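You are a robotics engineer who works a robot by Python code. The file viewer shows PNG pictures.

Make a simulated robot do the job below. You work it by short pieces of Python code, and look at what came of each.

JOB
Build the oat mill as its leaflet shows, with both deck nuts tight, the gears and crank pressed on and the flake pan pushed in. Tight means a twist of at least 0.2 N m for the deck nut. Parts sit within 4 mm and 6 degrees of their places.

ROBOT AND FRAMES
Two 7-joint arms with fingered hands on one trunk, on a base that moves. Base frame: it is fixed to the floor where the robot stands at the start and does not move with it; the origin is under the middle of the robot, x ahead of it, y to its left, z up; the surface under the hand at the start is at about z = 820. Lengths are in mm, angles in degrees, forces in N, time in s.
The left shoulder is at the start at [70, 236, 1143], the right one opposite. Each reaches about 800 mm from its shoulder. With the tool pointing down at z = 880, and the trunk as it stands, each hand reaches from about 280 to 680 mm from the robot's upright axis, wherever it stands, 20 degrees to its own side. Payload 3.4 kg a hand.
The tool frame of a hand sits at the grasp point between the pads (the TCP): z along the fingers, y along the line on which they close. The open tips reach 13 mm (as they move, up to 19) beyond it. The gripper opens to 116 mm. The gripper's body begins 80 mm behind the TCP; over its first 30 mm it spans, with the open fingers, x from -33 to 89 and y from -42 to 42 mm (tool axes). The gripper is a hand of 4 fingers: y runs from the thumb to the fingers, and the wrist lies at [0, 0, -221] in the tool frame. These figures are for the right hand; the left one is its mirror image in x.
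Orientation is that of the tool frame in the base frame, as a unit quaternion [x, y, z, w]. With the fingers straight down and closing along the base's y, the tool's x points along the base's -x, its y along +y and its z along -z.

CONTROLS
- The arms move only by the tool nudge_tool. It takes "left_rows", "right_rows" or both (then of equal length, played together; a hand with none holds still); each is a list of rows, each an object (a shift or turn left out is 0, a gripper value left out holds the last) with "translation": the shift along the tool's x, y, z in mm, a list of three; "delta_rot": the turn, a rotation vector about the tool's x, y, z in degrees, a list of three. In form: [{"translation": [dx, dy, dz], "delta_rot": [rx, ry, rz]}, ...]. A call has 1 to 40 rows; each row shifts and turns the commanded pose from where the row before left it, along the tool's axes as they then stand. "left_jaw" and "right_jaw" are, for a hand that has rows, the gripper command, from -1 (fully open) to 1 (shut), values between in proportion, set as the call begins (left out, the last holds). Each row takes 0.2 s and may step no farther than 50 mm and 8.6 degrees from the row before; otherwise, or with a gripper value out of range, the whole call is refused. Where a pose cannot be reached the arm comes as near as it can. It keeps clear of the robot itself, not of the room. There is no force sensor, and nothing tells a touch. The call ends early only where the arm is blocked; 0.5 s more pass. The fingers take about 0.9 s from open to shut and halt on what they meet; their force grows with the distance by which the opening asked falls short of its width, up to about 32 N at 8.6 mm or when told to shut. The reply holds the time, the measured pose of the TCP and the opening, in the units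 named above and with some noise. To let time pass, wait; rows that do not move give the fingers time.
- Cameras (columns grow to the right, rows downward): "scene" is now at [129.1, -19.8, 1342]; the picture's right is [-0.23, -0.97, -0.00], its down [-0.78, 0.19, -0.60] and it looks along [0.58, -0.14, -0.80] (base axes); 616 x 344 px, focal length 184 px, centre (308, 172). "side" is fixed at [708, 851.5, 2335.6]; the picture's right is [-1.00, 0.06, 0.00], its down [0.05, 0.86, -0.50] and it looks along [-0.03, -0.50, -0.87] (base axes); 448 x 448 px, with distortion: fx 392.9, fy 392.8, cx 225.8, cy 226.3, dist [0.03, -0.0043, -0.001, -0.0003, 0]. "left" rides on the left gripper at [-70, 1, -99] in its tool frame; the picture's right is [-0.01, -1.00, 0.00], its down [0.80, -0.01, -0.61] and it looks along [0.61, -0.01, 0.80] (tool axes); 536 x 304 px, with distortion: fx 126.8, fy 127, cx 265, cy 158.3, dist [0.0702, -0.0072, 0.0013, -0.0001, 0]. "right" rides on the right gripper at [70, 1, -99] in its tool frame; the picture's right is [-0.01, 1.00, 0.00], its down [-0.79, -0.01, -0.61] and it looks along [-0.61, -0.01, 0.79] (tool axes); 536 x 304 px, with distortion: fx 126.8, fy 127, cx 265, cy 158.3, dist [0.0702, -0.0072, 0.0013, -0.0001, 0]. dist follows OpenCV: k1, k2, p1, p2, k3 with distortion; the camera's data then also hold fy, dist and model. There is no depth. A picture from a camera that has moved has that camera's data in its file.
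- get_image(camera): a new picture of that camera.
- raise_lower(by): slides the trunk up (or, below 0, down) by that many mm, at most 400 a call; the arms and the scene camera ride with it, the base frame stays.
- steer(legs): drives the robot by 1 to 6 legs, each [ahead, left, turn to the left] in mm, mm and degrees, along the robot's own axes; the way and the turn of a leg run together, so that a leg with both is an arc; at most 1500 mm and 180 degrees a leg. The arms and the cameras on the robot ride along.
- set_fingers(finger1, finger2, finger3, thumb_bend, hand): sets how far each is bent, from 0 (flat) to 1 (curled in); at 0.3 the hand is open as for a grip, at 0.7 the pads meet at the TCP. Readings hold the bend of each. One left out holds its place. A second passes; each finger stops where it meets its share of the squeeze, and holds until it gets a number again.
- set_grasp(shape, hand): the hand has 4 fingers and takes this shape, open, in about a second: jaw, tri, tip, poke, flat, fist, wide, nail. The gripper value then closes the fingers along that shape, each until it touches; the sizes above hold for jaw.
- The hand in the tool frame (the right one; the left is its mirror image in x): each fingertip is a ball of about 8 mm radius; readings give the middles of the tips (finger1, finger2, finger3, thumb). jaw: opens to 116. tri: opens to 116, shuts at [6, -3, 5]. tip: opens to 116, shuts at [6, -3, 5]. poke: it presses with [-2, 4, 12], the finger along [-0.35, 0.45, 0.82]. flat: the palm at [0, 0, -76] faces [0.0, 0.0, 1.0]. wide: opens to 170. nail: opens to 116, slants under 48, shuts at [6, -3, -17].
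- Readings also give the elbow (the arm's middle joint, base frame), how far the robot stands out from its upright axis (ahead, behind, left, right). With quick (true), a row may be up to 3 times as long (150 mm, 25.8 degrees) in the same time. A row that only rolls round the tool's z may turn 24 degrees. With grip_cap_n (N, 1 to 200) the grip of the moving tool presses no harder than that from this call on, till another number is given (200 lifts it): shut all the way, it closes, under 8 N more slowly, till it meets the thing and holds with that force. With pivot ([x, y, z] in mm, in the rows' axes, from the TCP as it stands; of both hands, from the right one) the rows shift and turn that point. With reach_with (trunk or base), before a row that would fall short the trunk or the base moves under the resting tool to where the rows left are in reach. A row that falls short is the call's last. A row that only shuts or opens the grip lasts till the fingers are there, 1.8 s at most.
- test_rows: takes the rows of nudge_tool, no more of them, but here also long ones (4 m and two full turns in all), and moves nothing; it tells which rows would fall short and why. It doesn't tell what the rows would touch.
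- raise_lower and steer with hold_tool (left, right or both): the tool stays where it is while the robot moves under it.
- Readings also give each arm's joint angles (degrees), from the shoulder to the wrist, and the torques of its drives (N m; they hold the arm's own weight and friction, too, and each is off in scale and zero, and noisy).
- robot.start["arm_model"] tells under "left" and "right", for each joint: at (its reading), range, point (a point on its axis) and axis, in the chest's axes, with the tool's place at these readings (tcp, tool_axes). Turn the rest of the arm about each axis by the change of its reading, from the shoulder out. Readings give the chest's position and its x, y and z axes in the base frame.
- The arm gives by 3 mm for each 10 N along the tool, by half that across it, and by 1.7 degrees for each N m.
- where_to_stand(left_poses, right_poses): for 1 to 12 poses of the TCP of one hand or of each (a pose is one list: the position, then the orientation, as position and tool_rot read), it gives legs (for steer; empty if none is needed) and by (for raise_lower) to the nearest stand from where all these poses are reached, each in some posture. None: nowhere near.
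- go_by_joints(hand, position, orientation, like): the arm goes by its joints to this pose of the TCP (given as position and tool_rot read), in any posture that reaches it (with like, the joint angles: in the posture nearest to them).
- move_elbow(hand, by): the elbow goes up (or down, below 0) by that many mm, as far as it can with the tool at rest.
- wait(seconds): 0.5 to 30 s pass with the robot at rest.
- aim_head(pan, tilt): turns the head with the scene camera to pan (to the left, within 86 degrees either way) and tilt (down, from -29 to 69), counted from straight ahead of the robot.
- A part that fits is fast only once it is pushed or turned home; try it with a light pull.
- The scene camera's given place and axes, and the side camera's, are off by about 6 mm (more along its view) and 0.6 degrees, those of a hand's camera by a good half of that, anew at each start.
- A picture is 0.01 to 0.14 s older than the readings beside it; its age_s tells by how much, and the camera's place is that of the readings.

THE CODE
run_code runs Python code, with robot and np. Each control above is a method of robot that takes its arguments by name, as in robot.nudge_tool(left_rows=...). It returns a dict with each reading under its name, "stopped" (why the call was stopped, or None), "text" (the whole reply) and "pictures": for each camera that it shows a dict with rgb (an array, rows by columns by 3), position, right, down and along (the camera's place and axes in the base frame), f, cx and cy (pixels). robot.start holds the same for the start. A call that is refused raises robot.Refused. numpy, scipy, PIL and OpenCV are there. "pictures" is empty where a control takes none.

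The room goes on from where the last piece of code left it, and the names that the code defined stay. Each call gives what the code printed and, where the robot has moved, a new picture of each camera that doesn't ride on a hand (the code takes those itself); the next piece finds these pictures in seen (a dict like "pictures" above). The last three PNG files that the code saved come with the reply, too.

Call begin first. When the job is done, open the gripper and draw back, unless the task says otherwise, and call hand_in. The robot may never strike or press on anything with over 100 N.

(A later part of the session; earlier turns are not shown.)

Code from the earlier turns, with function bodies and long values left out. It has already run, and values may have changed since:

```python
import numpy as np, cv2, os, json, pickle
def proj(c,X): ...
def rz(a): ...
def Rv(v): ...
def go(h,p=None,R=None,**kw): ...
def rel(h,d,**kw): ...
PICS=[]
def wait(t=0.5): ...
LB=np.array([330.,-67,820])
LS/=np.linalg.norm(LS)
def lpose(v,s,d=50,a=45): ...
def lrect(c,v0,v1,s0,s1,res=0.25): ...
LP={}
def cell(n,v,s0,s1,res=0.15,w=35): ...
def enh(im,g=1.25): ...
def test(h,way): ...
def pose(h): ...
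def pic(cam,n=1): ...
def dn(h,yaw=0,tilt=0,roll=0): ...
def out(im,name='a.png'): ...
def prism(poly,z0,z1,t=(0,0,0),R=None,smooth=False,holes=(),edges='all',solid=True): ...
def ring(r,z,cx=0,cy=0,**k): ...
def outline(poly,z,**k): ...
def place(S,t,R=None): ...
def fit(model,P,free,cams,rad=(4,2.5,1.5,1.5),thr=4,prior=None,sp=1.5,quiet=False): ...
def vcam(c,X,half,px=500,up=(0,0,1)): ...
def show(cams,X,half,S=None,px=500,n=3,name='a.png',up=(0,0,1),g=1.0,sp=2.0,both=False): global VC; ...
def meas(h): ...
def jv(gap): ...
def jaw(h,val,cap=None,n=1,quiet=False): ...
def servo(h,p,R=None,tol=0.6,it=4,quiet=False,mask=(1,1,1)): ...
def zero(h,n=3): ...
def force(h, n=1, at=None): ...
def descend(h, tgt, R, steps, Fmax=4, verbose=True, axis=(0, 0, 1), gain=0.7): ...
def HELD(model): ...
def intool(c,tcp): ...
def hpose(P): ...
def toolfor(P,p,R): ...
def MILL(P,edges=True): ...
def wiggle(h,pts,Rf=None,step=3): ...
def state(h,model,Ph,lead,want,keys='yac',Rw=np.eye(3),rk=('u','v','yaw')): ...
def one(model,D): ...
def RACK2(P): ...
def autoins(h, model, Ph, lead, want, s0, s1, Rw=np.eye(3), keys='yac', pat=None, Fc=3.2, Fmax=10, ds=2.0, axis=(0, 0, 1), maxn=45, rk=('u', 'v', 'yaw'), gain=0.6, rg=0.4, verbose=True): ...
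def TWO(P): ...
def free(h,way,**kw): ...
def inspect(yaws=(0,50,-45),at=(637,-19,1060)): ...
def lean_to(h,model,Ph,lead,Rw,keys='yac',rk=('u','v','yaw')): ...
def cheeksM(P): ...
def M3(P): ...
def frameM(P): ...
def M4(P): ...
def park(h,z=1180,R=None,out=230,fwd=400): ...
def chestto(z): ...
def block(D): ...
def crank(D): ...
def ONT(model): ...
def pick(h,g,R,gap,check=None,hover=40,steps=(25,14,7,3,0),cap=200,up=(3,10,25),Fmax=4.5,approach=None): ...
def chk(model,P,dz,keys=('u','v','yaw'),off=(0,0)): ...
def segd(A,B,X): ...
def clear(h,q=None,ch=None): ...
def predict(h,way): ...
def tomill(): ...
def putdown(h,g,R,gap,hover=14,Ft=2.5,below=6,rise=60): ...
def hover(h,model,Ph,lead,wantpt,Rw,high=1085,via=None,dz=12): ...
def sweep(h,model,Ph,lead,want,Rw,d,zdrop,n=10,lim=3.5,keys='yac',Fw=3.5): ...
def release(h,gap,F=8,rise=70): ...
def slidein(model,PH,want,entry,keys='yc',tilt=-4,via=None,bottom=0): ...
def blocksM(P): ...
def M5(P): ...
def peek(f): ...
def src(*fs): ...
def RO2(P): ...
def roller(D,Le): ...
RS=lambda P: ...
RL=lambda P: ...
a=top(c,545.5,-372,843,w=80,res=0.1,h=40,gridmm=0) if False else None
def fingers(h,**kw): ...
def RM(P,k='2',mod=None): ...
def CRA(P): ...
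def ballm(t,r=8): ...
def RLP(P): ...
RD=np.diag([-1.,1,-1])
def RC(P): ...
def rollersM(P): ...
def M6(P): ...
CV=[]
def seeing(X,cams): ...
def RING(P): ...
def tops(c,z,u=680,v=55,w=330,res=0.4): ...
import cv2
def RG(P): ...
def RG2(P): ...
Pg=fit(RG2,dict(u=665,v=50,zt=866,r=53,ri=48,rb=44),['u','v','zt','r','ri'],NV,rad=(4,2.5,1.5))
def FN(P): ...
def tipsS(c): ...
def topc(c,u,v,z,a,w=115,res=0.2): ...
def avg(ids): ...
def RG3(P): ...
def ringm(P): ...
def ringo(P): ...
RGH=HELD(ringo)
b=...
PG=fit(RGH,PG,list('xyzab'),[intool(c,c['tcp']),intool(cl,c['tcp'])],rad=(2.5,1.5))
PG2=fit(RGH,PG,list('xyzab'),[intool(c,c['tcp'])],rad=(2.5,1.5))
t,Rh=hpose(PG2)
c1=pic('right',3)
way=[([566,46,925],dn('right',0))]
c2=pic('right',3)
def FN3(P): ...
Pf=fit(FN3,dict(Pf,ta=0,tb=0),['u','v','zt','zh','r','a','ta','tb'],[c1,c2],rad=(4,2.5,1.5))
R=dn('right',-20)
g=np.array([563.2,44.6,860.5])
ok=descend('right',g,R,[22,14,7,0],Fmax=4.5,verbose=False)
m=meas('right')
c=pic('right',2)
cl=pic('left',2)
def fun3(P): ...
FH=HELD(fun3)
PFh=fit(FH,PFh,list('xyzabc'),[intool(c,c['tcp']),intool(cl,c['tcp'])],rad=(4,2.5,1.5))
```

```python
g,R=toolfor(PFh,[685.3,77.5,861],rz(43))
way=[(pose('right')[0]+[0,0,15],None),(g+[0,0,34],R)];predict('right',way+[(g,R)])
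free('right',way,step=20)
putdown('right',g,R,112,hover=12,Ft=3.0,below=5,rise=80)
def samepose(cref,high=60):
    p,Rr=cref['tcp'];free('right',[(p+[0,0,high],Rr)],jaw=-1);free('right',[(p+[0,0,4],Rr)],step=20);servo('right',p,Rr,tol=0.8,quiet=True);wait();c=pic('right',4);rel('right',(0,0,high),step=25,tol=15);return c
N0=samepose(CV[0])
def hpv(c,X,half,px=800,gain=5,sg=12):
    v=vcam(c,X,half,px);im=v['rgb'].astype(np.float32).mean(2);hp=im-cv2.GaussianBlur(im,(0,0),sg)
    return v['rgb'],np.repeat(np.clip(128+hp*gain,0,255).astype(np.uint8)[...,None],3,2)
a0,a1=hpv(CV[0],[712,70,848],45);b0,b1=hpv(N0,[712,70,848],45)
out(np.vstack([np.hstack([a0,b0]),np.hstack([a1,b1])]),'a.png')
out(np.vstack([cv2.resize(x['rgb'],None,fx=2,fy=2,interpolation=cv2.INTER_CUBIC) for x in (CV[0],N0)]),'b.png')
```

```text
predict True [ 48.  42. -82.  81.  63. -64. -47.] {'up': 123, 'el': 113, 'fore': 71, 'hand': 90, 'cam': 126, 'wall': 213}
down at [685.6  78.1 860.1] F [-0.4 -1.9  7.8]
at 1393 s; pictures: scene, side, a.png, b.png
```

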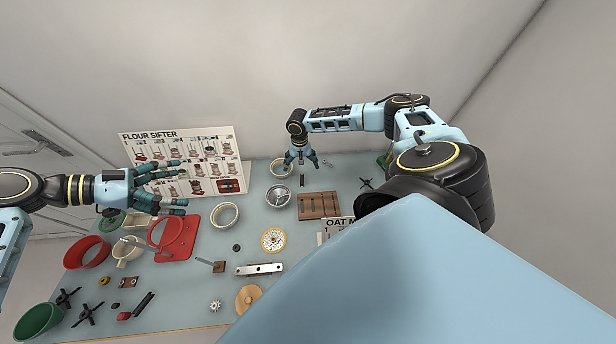

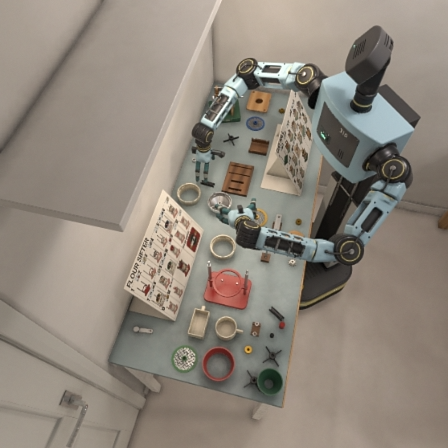

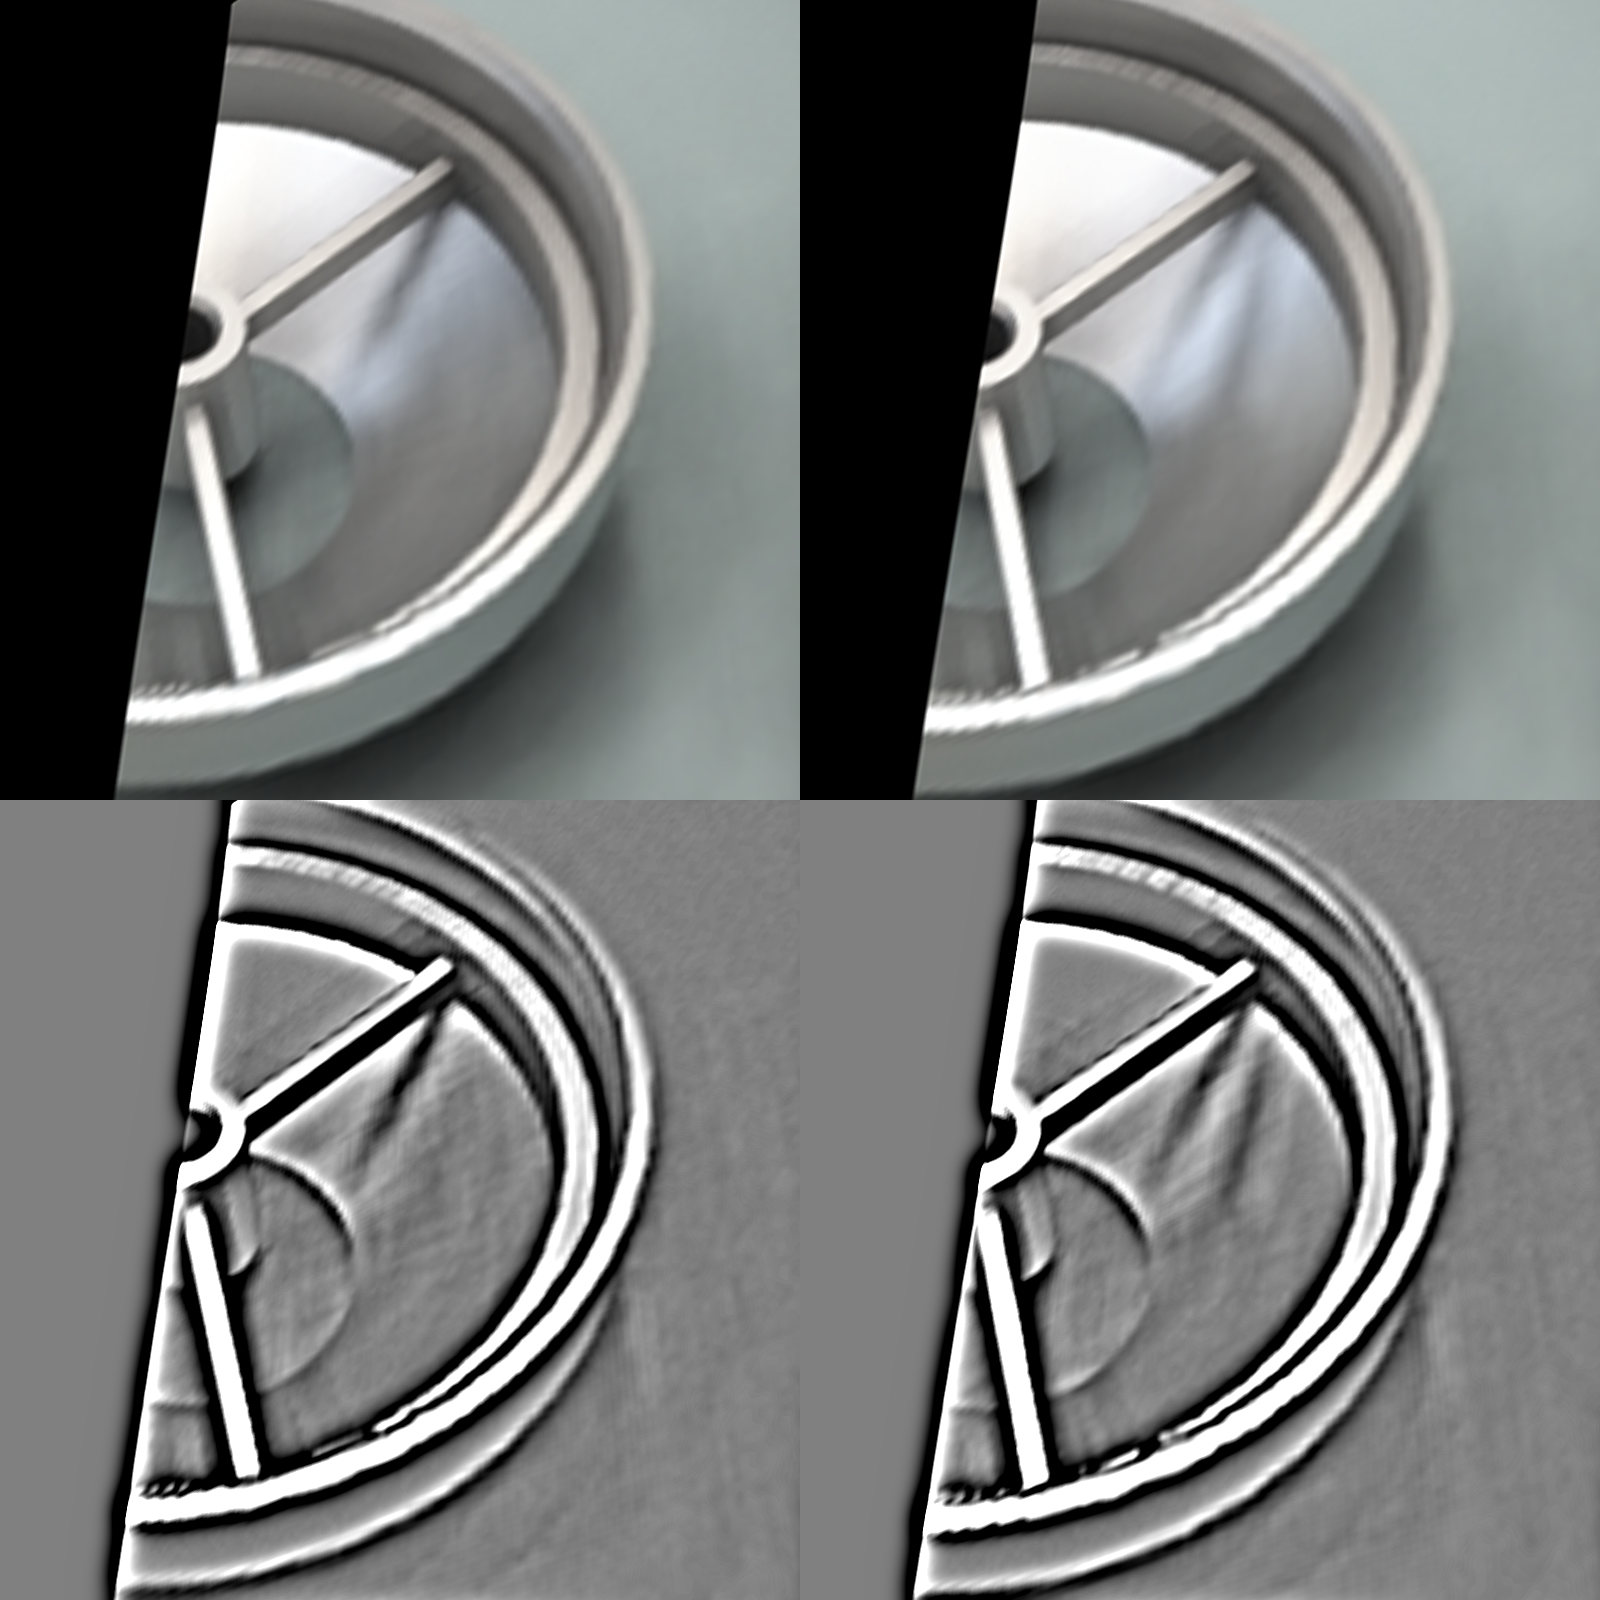

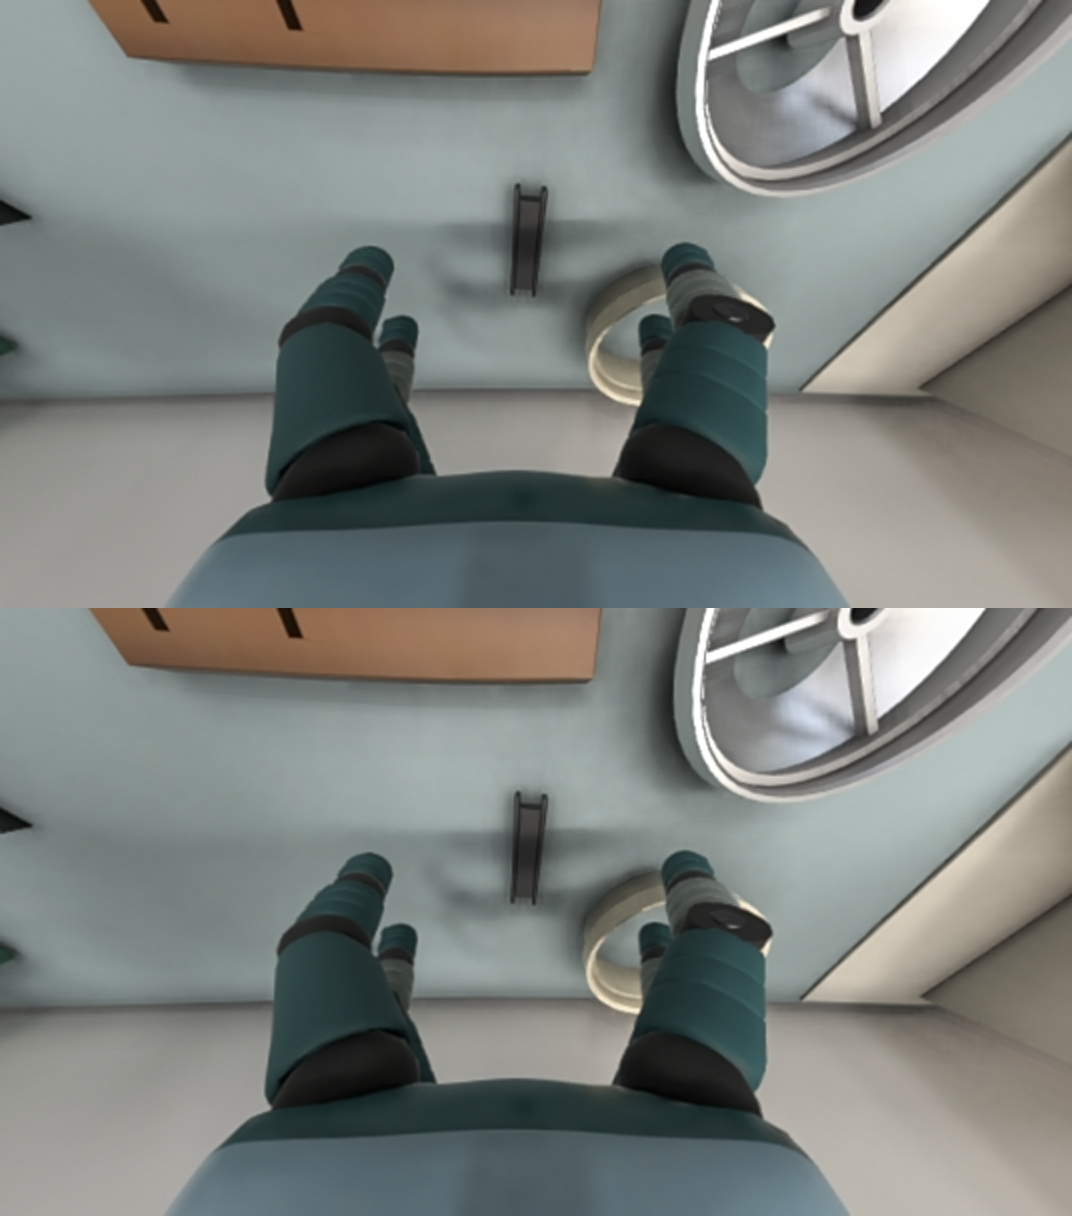

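```python
def bp(c,X,half,px=800):
    v=vcam(c,X,half,px);im=v['rgb'].astype(np.float32).mean(2);return cv2.GaussianBlur(im,(0,0),2)-cv2.GaussianBlur(im,(0,0),7)
A=bp(CV[0],[712,70,848],45);B=bp(N0,[712,70,848],45)
for nm,(x0,y0,x1,y1) in dict(cone1=(385,440,490,520),cone2=(320,540,420,590),cone3=(245,155,320,230),table=(690,100,780,300),wall=(240,85,330,110)).items():
    tpl=A[y0:y1,x0:x1];r=cv2.matchTemplate(B[y0-14:y1+14,x0-14:x1+14],tpl,cv2.TM_CCOEFF_NORMED);_,mx,_,loc=cv2.minMaxLoc(r)
    print(nm,round(mx,2),np.array(loc)-14,'sd',tpl.std().round(2))
out(np.hstack([np.clip(128+x*30,0,255).astype(np.uint8) for x in (A,B)])[...,None].repeat(3,2),'a.png')
```

```text
cone1 0.6 [-3  4] sd 0.75
cone2 0.92 [-9  8] sd 1.33
cone3 0.64 [1 1] sd 0.48
table 0.41 [ 6 -4] sd 0.34
wall 0.84 [6 1] sd 0.52
at 1393 s; pictures: a.png
```

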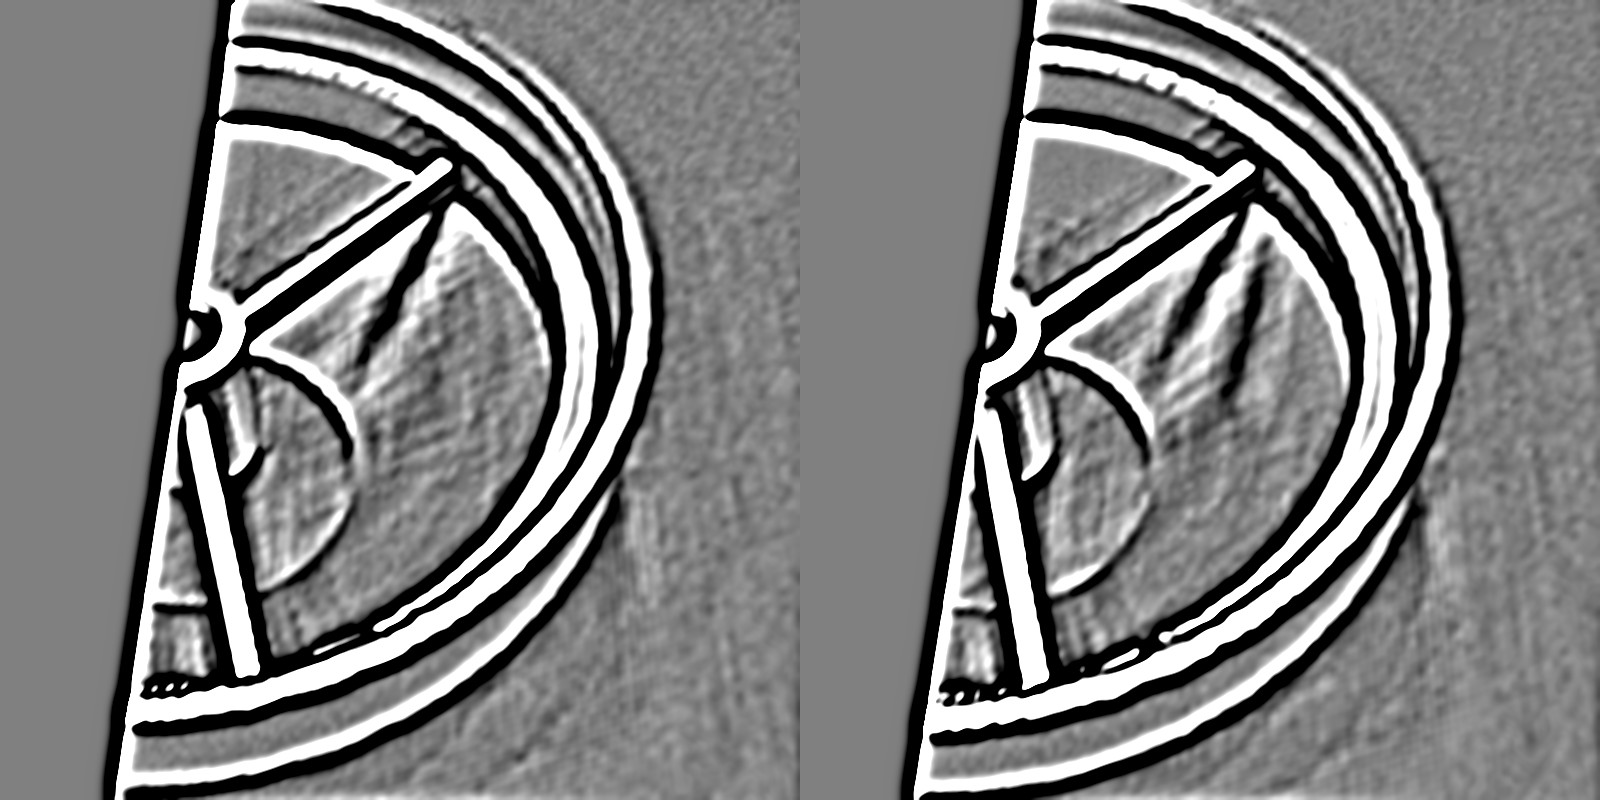

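```python
def unwrap(c,u,v,r,z0,z1,res=0.25,a0=0,a1=360):
    an=np.radians(np.arange(a0,a1,0.25));zs=np.arange(z1,z0,-res)
    A_,Z_=np.meshgrid(an,zs);X=np.stack([u+r*np.cos(A_),v+r*np.sin(A_),Z_],-1)
    uv=proj(c,X.reshape(-1,3)).reshape(X.shape[:2]+(2,)).astype(np.float32)
    return cv2.remap(c['rgb'].astype(np.float32),uv[...,0],uv[...,1],cv2.INTER_CUBIC)
def bpi(im,g=30):
    im=im.mean(2);return np.clip(128+(cv2.GaussianBlur(im,(0,0),2)-cv2.GaussianBlur(im,(0,0),10))*g,0,255).astype(np.uint8)[...,None].repeat(3,2)
Q=fit(RG2,dict(Pg,u=831,v=53,zt=860.5),['u','v'],[CV[1]],rad=(4,2,1.5))
way=[([770,40,985],dn('right',-45))];free('right',way);free('right',[([790,25,905],dn('right',-45))],step=25);wait();N1=pic('right',5);rel('right',(0,0,50),step=25)
Q1=fit(RG2,dict(Pg,u=829.7,v=64,zt=860.5),['u','v'],[N1],rad=(4,2,1.5))
U0=unwrap(CV[1],Q['u'],Q['v'],43.5,820,861,a0=-120,a1=120);U1=unwrap(N1,Q1['u'],Q1['v'],43.5,820,861,a0=-120,a1=120)
out(np.vstack([np.clip(U0,0,255).astype(np.uint8),bpi(U0),np.clip(U1,0,255).astype(np.uint8),bpi(U1)]),'a.png')
A=bp(CV[1],[831,53,845],62);B=bp(N1,[830,64,845],62)
out(np.hstack([np.clip(128+x*30,0,255).astype(np.uint8) for x in (A,B)])[...,None].repeat(3,2),'b.png')
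```

```text
fit u=831.2(0.2) v=54.4(0.2) n 152 med 0.54
fit u=830.2(0.2) v=64.5(0.2) n 216 med 0.62
at 1398 s; pictures: scene, side, a.png, b.png
```

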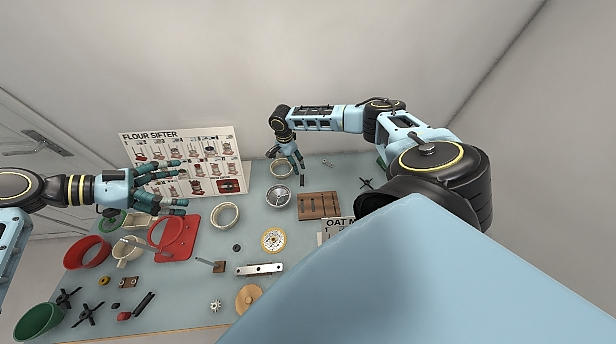

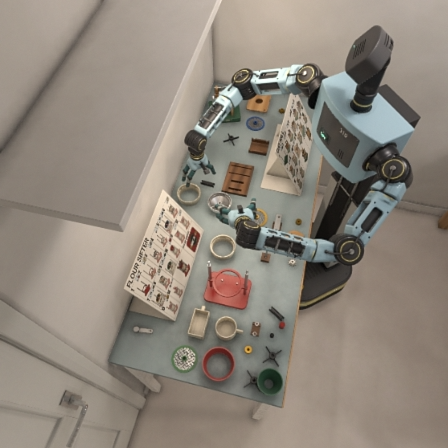

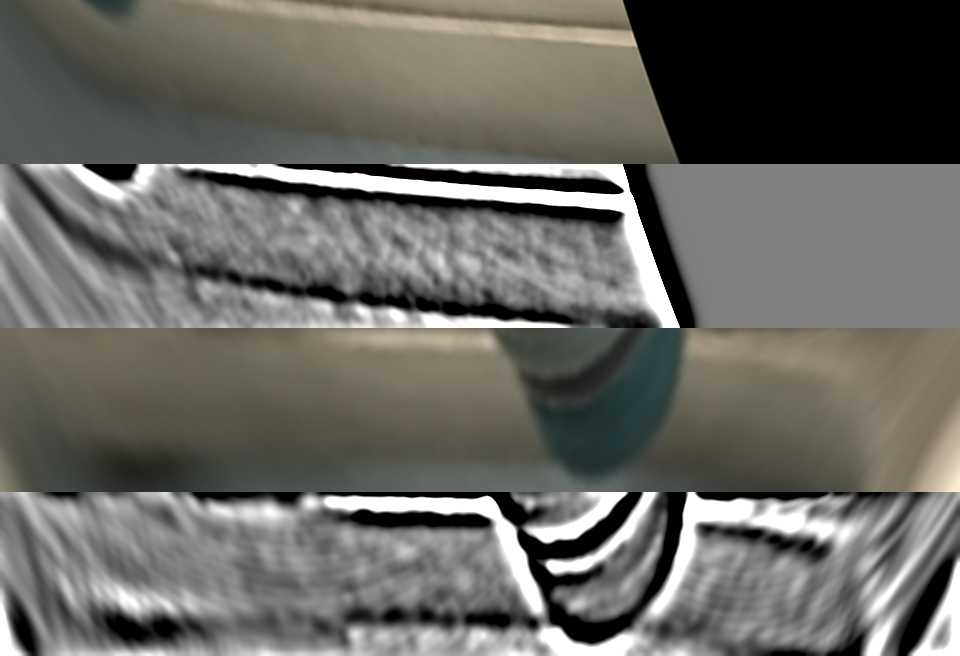

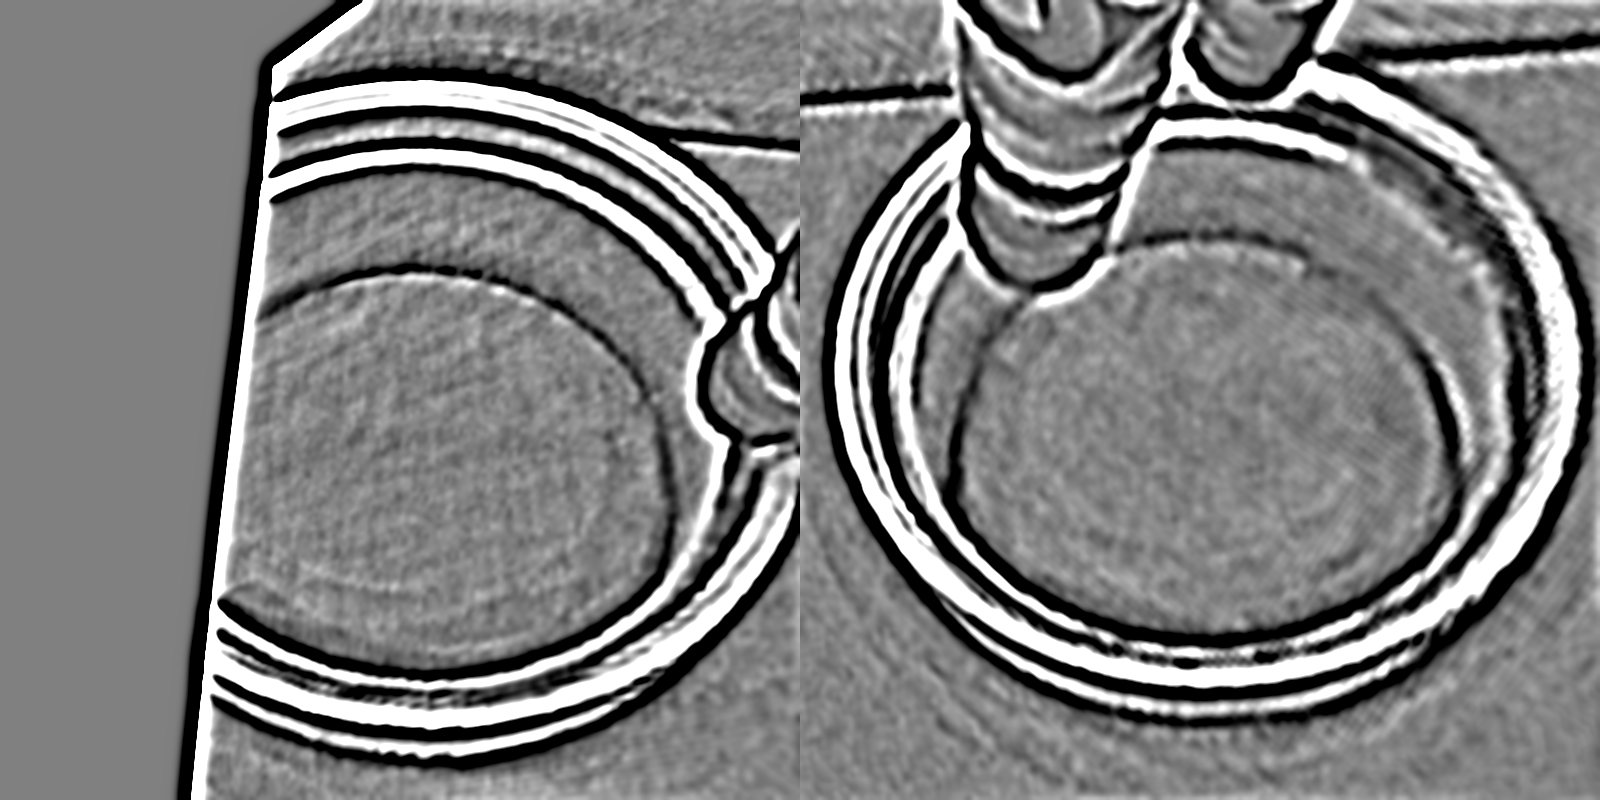

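```python
R=dn('right',5);g=np.array([830.0,64.3,859.0])
free('right',[(g+[0,0,75],R)],jaw=-1,cap=200);free('right',[(g+[0,0,36],R)],step=20);servo('right',g+[0,0,30],R,tol=1.2);zero('right')
ok=descend('right',g,R,[20,12,6,0],Fmax=4.5,verbose=False);assert ok
servo('right',g,R,tol=1.0,it=2)
jaw('right',jv(106),cap=200,n=2,quiet=True);jaw('right',1,cap=7,n=3,quiet=True);jaw('right',1,cap=14,n=2);m=meas('right')
rel('right',(0,0,9),step=3,tol=15)
g2=m[0]+[3,0.7,0];R2=rz(-33)@m[1]
go('right',g2+[0,0,10],R2,ang=5,tol=15)
putdown('right',g2,R2,112,hover=9,Ft=3.0,below=4,rise=80)
free('right',[([775,-10,950],dn('right',0))],jaw=-1);wait();c=pic('right',3)
Q1=fit(RG2,dict(Pg,u=833,v=65,zt=860.5),['u','v'],[c],rad=(4,2,1.5))
def capm(D):
    L,Lc,t,tg,H=[D[k] for k in('L','Lc','t','tg','H')]
    Hs=[(-L,-t),(L,-t),(L,-tg),(Lc,-tg),(Lc,tg),(L,tg),(L,t),(-L,t),(-L,tg),(-Lc,tg),(-Lc,-tg),(-L,-tg)]
    return [prism(Hs,0,H)]
KP=ONT(capm);Pk=dict(u=772,v=-25,yaw=-3,L=32.8,Lc=27.5,t=8.6,tg=5.7,H=12)
Pk=fit(KP,Pk,['u','v','yaw'],CV+[N0,c],rad=(6,4,2,1.5))
Pk=fit(KP,Pk,['u','v','yaw','L','Lc','t','tg','H'],CV+[N0,c],rad=(3,2,1.5,1.2))
show(CV,[Pk['u'],Pk['v'],828],42,KP(Pk),px=660,n=3,g=1.8,both=True)
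```

```text
servo right [829.5  63.8 889.2] e [ 0.5  0.5 -0.2] [-0.1  0.1  0.1] n 3
servo right [829.9  65.  858.8] e [ 0.1 -0.7  0.2] [ 0.  -0.2  0.1] n 0
right jaw 1 gap 93.2 tips [[19.2, 52.8, 5.0], [-19.8, 55.0, 4.4], [-19.1, -56.1, 4.9], [18.8, -53.1, 4.2]]
down at [833.   65.7 859. ] F [-0.3 -0.4  4.5]
fit u=836.5(0.3) v=64.2(0.3) n 242 med 0.2
fit u=771.8(0.2) v=-28.5(0.1) yaw=-5.5(0.3) n 946 med 0.3
fit u=771.2(0.2) v=-28.3(0.1) yaw=-5.3(0.2) L=32.2(0.2) Lc=27.0(0.2) t=8.4(0.1) tg=5.8(0.2) H=14.9(0.2) n 948 med 0.19
at 1431 s; pictures: scene, side, a.png
```

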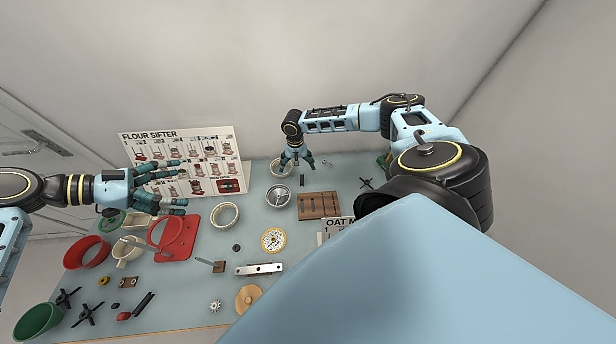

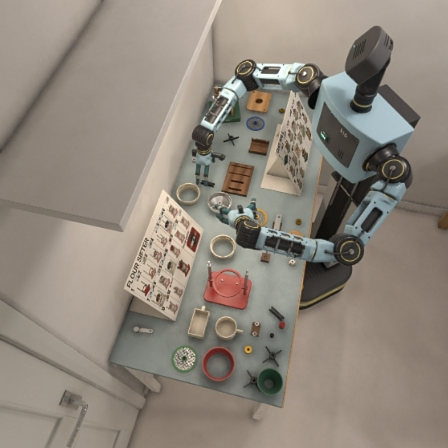

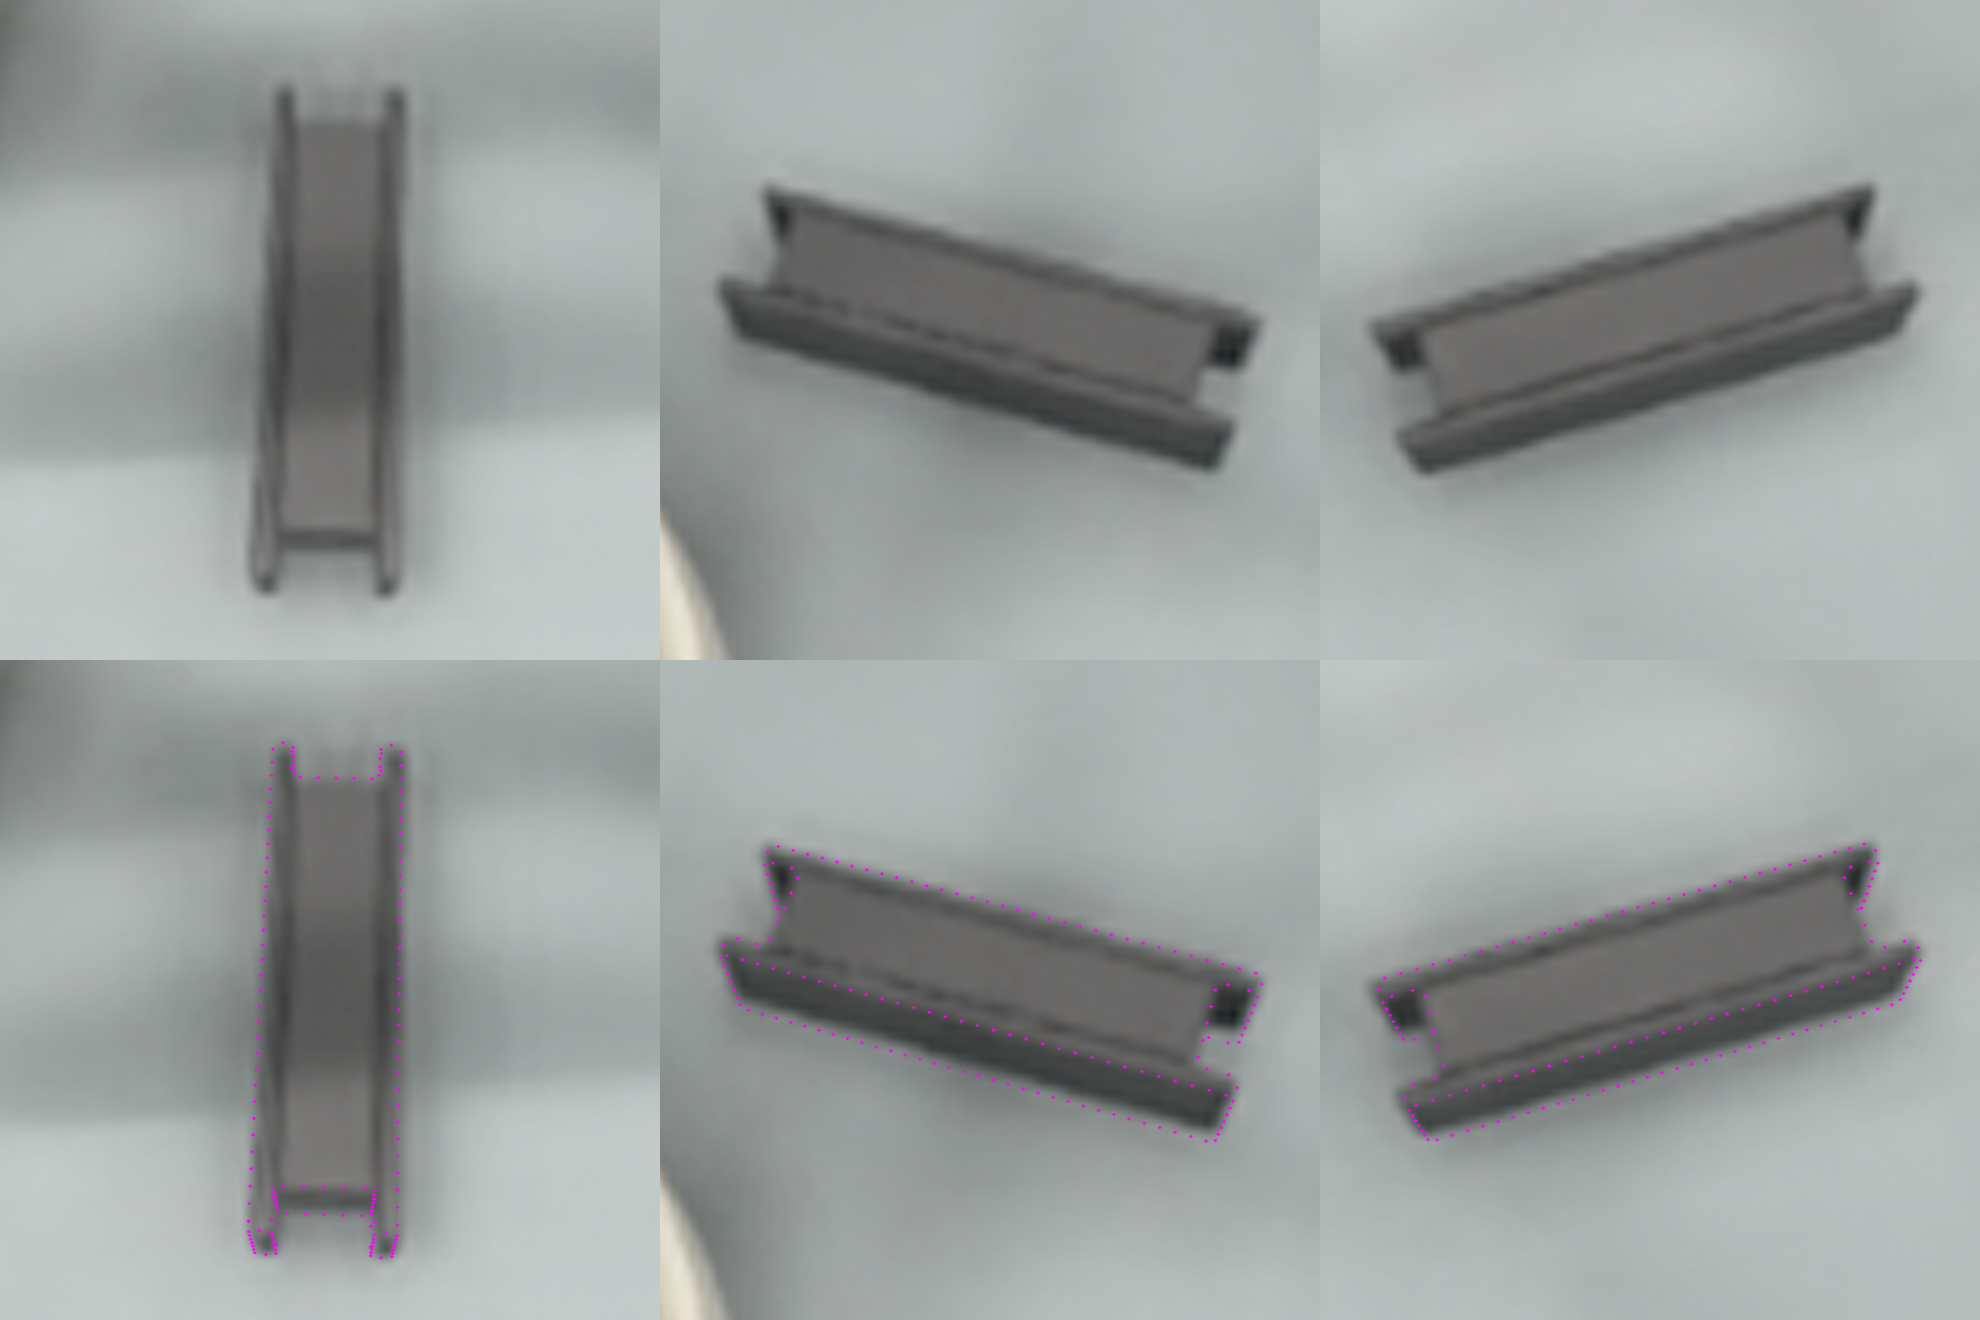

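```python
L_=[(i,c['position'].round(0).tolist(),c['along'].round(1).tolist()) for i,c in enumerate(PICS[:200]) if c['rgb'].shape[1]==536 and c['position'][0]<420 and -560<c['position'][1]<0 and c['along'][0]>0.2]
print(len(L_));print(L_)
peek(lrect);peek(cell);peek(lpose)
import os;print(sorted(os.listdir('.')))
```

```text
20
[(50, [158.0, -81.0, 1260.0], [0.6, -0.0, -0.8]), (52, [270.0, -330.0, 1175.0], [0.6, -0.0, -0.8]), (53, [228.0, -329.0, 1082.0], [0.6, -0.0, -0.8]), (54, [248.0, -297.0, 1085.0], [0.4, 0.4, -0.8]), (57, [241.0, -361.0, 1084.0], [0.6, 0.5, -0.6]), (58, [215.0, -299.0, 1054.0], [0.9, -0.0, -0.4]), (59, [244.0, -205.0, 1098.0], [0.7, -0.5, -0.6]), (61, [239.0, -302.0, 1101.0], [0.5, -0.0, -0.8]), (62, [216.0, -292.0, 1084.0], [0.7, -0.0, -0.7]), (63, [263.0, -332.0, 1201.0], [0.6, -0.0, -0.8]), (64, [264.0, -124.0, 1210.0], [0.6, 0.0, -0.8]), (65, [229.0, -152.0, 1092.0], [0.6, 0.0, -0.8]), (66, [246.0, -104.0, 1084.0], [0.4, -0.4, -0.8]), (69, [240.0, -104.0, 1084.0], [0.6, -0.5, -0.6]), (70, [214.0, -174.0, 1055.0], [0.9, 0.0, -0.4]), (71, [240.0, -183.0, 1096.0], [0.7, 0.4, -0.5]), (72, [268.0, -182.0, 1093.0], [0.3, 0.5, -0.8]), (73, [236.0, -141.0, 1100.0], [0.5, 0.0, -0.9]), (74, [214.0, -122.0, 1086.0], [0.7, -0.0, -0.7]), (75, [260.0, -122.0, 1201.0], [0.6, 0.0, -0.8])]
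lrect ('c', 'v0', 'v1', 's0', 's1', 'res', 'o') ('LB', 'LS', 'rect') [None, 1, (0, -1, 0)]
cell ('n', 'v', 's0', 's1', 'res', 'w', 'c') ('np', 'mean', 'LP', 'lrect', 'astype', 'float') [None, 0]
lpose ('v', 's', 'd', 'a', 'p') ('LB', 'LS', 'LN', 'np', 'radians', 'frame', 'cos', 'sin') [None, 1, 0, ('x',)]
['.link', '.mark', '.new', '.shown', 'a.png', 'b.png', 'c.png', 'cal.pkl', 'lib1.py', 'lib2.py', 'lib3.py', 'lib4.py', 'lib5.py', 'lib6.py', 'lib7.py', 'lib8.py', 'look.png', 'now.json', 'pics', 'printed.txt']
at 1431 s; pictures: none, as the robot has not moved
```

```python
print(LB,LS,[k for k in LP] if isinstance(LP,dict) else len(LP))
import re
txt=''.join(open(f'lib{i}.py').read() for i in range(1,9));print(len(txt))
i=txt.find('def lrect');print(txt[i:i+700] if i>=0 else 'no')
a=lrect(PICS[53],-500,-270,0,310,0.22);b=lrect(PICS[65],-290,-60,0,310,0.22)
print(a.shape);out(enh(b),'a.png');out(enh(a),'b.png')
```

```text
[330. -67. 820.] [0.5 0.  0.9] [1, 2, 3, 4, 5, 6, 12, 11, 10, 9, 7, 8, 14, 13, 15, 16]
25858
no
Traceback (most recent call last):
  File "code162", line 5, in <module>
    a=lrect(PICS[53],-500,-270,0,310,0.22);b=lrect(PICS[65],-290,-60,0,310,0.22)
  File "code11", line 6, in lrect
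    return rect(c,o,[0,-1,0],-LS,v0-v1,s1-s0,res)
cv2.error: OpenCV(4.12.0) /io/opencv/modules/imgproc/src/imgwarp.cpp:1703: error: (-215:Assertion failed) !_map1.empty() in function 'remap'
at 1431 s; pictures: none, as the robot has not moved
```

```python
a=lrect(PICS[53],-270,-500,0,310,0.22);b=lrect(PICS[65],-60,-290,0,310,0.22)
out(np.hstack([enh(b)[:,:960],enh(a)[:,80:]]),'a.png')
print({k:(type(v),len(v)) for k,v in LP.items()})
```

```text
{1: (<class 'list'>, 3), 2: (<class 'list'>, 3), 3: (<class 'list'>, 3), 4: (<class 'list'>, 3), 5: (<class 'list'>, 3), 6: (<class 'list'>, 3), 12: (<class 'list'>, 3), 11: (<class 'list'>, 3), 10: (<class 'list'>, 3), 9: (<class 'list'>, 3), 7: (<class 'list'>, 3), 8: (<class 'list'>, 3), 14: (<class 'list'>, 3), 13: (<class 'list'>, 3), 15: (<class 'list'>, 3), 16: (<class 'list'>, 3)}
at 1431 s; pictures: a.png
```

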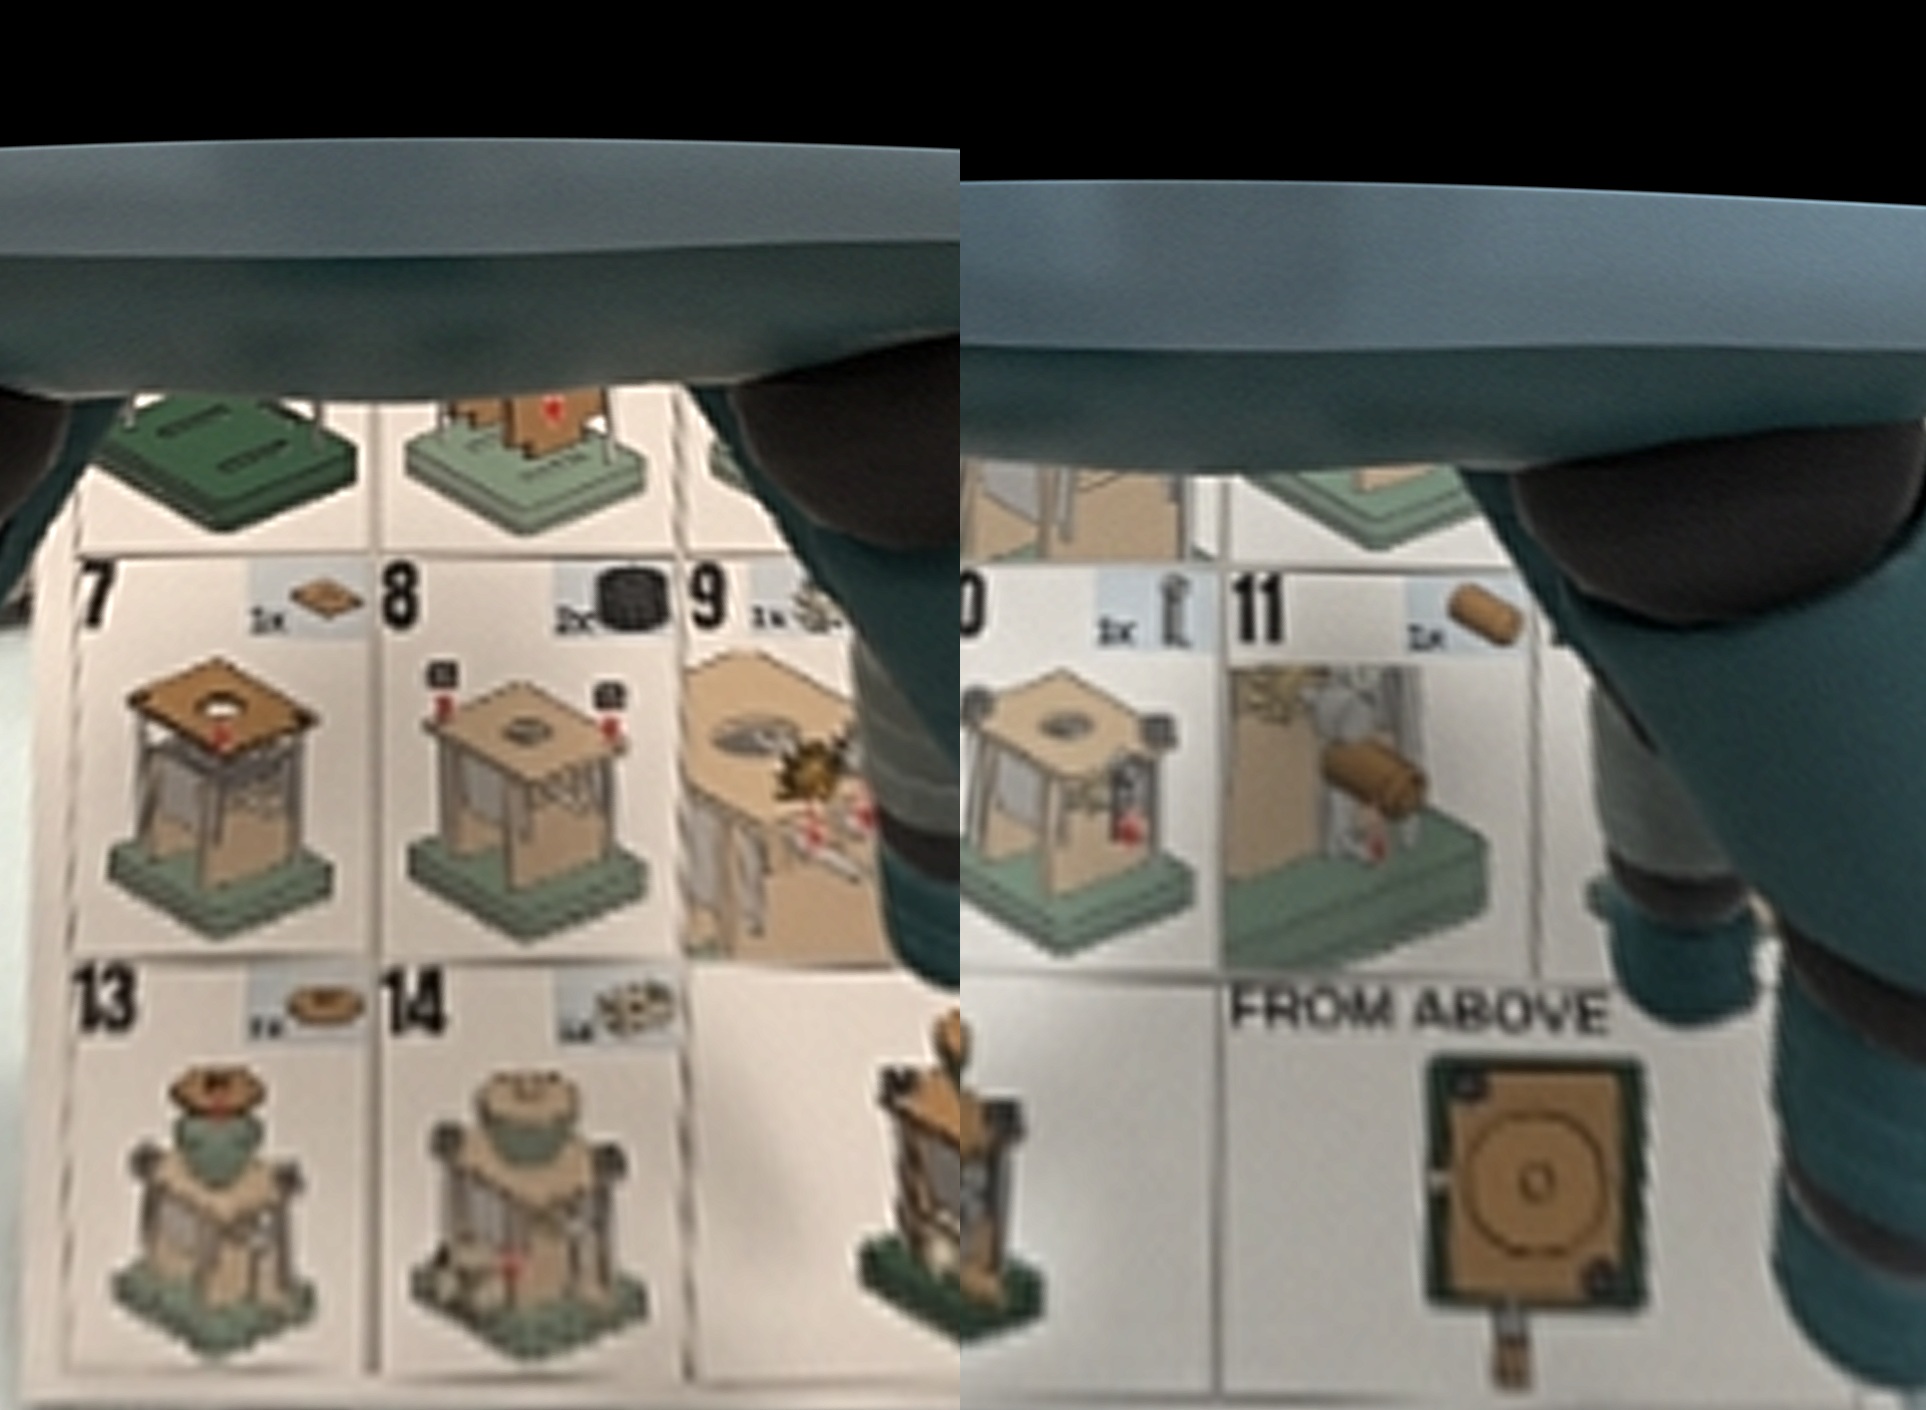

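```python
def cellv(n,res=0.13):
    col=(n-1)%6;row=(n-1)//6;v=-110-67.3*col;s1=282-90*row
    return enh(np.mean([lrect(c,v+38,v-38,s1-96,s1,res).astype(float) for c in LP[n]],0).astype(np.uint8))
out(np.vstack([np.hstack([cellv(n) for n in (5,6,7)]),np.hstack([cellv(n) for n in (9,10,12)])]),'a.png')
```

```text
at 1431 s; pictures: a.png
```

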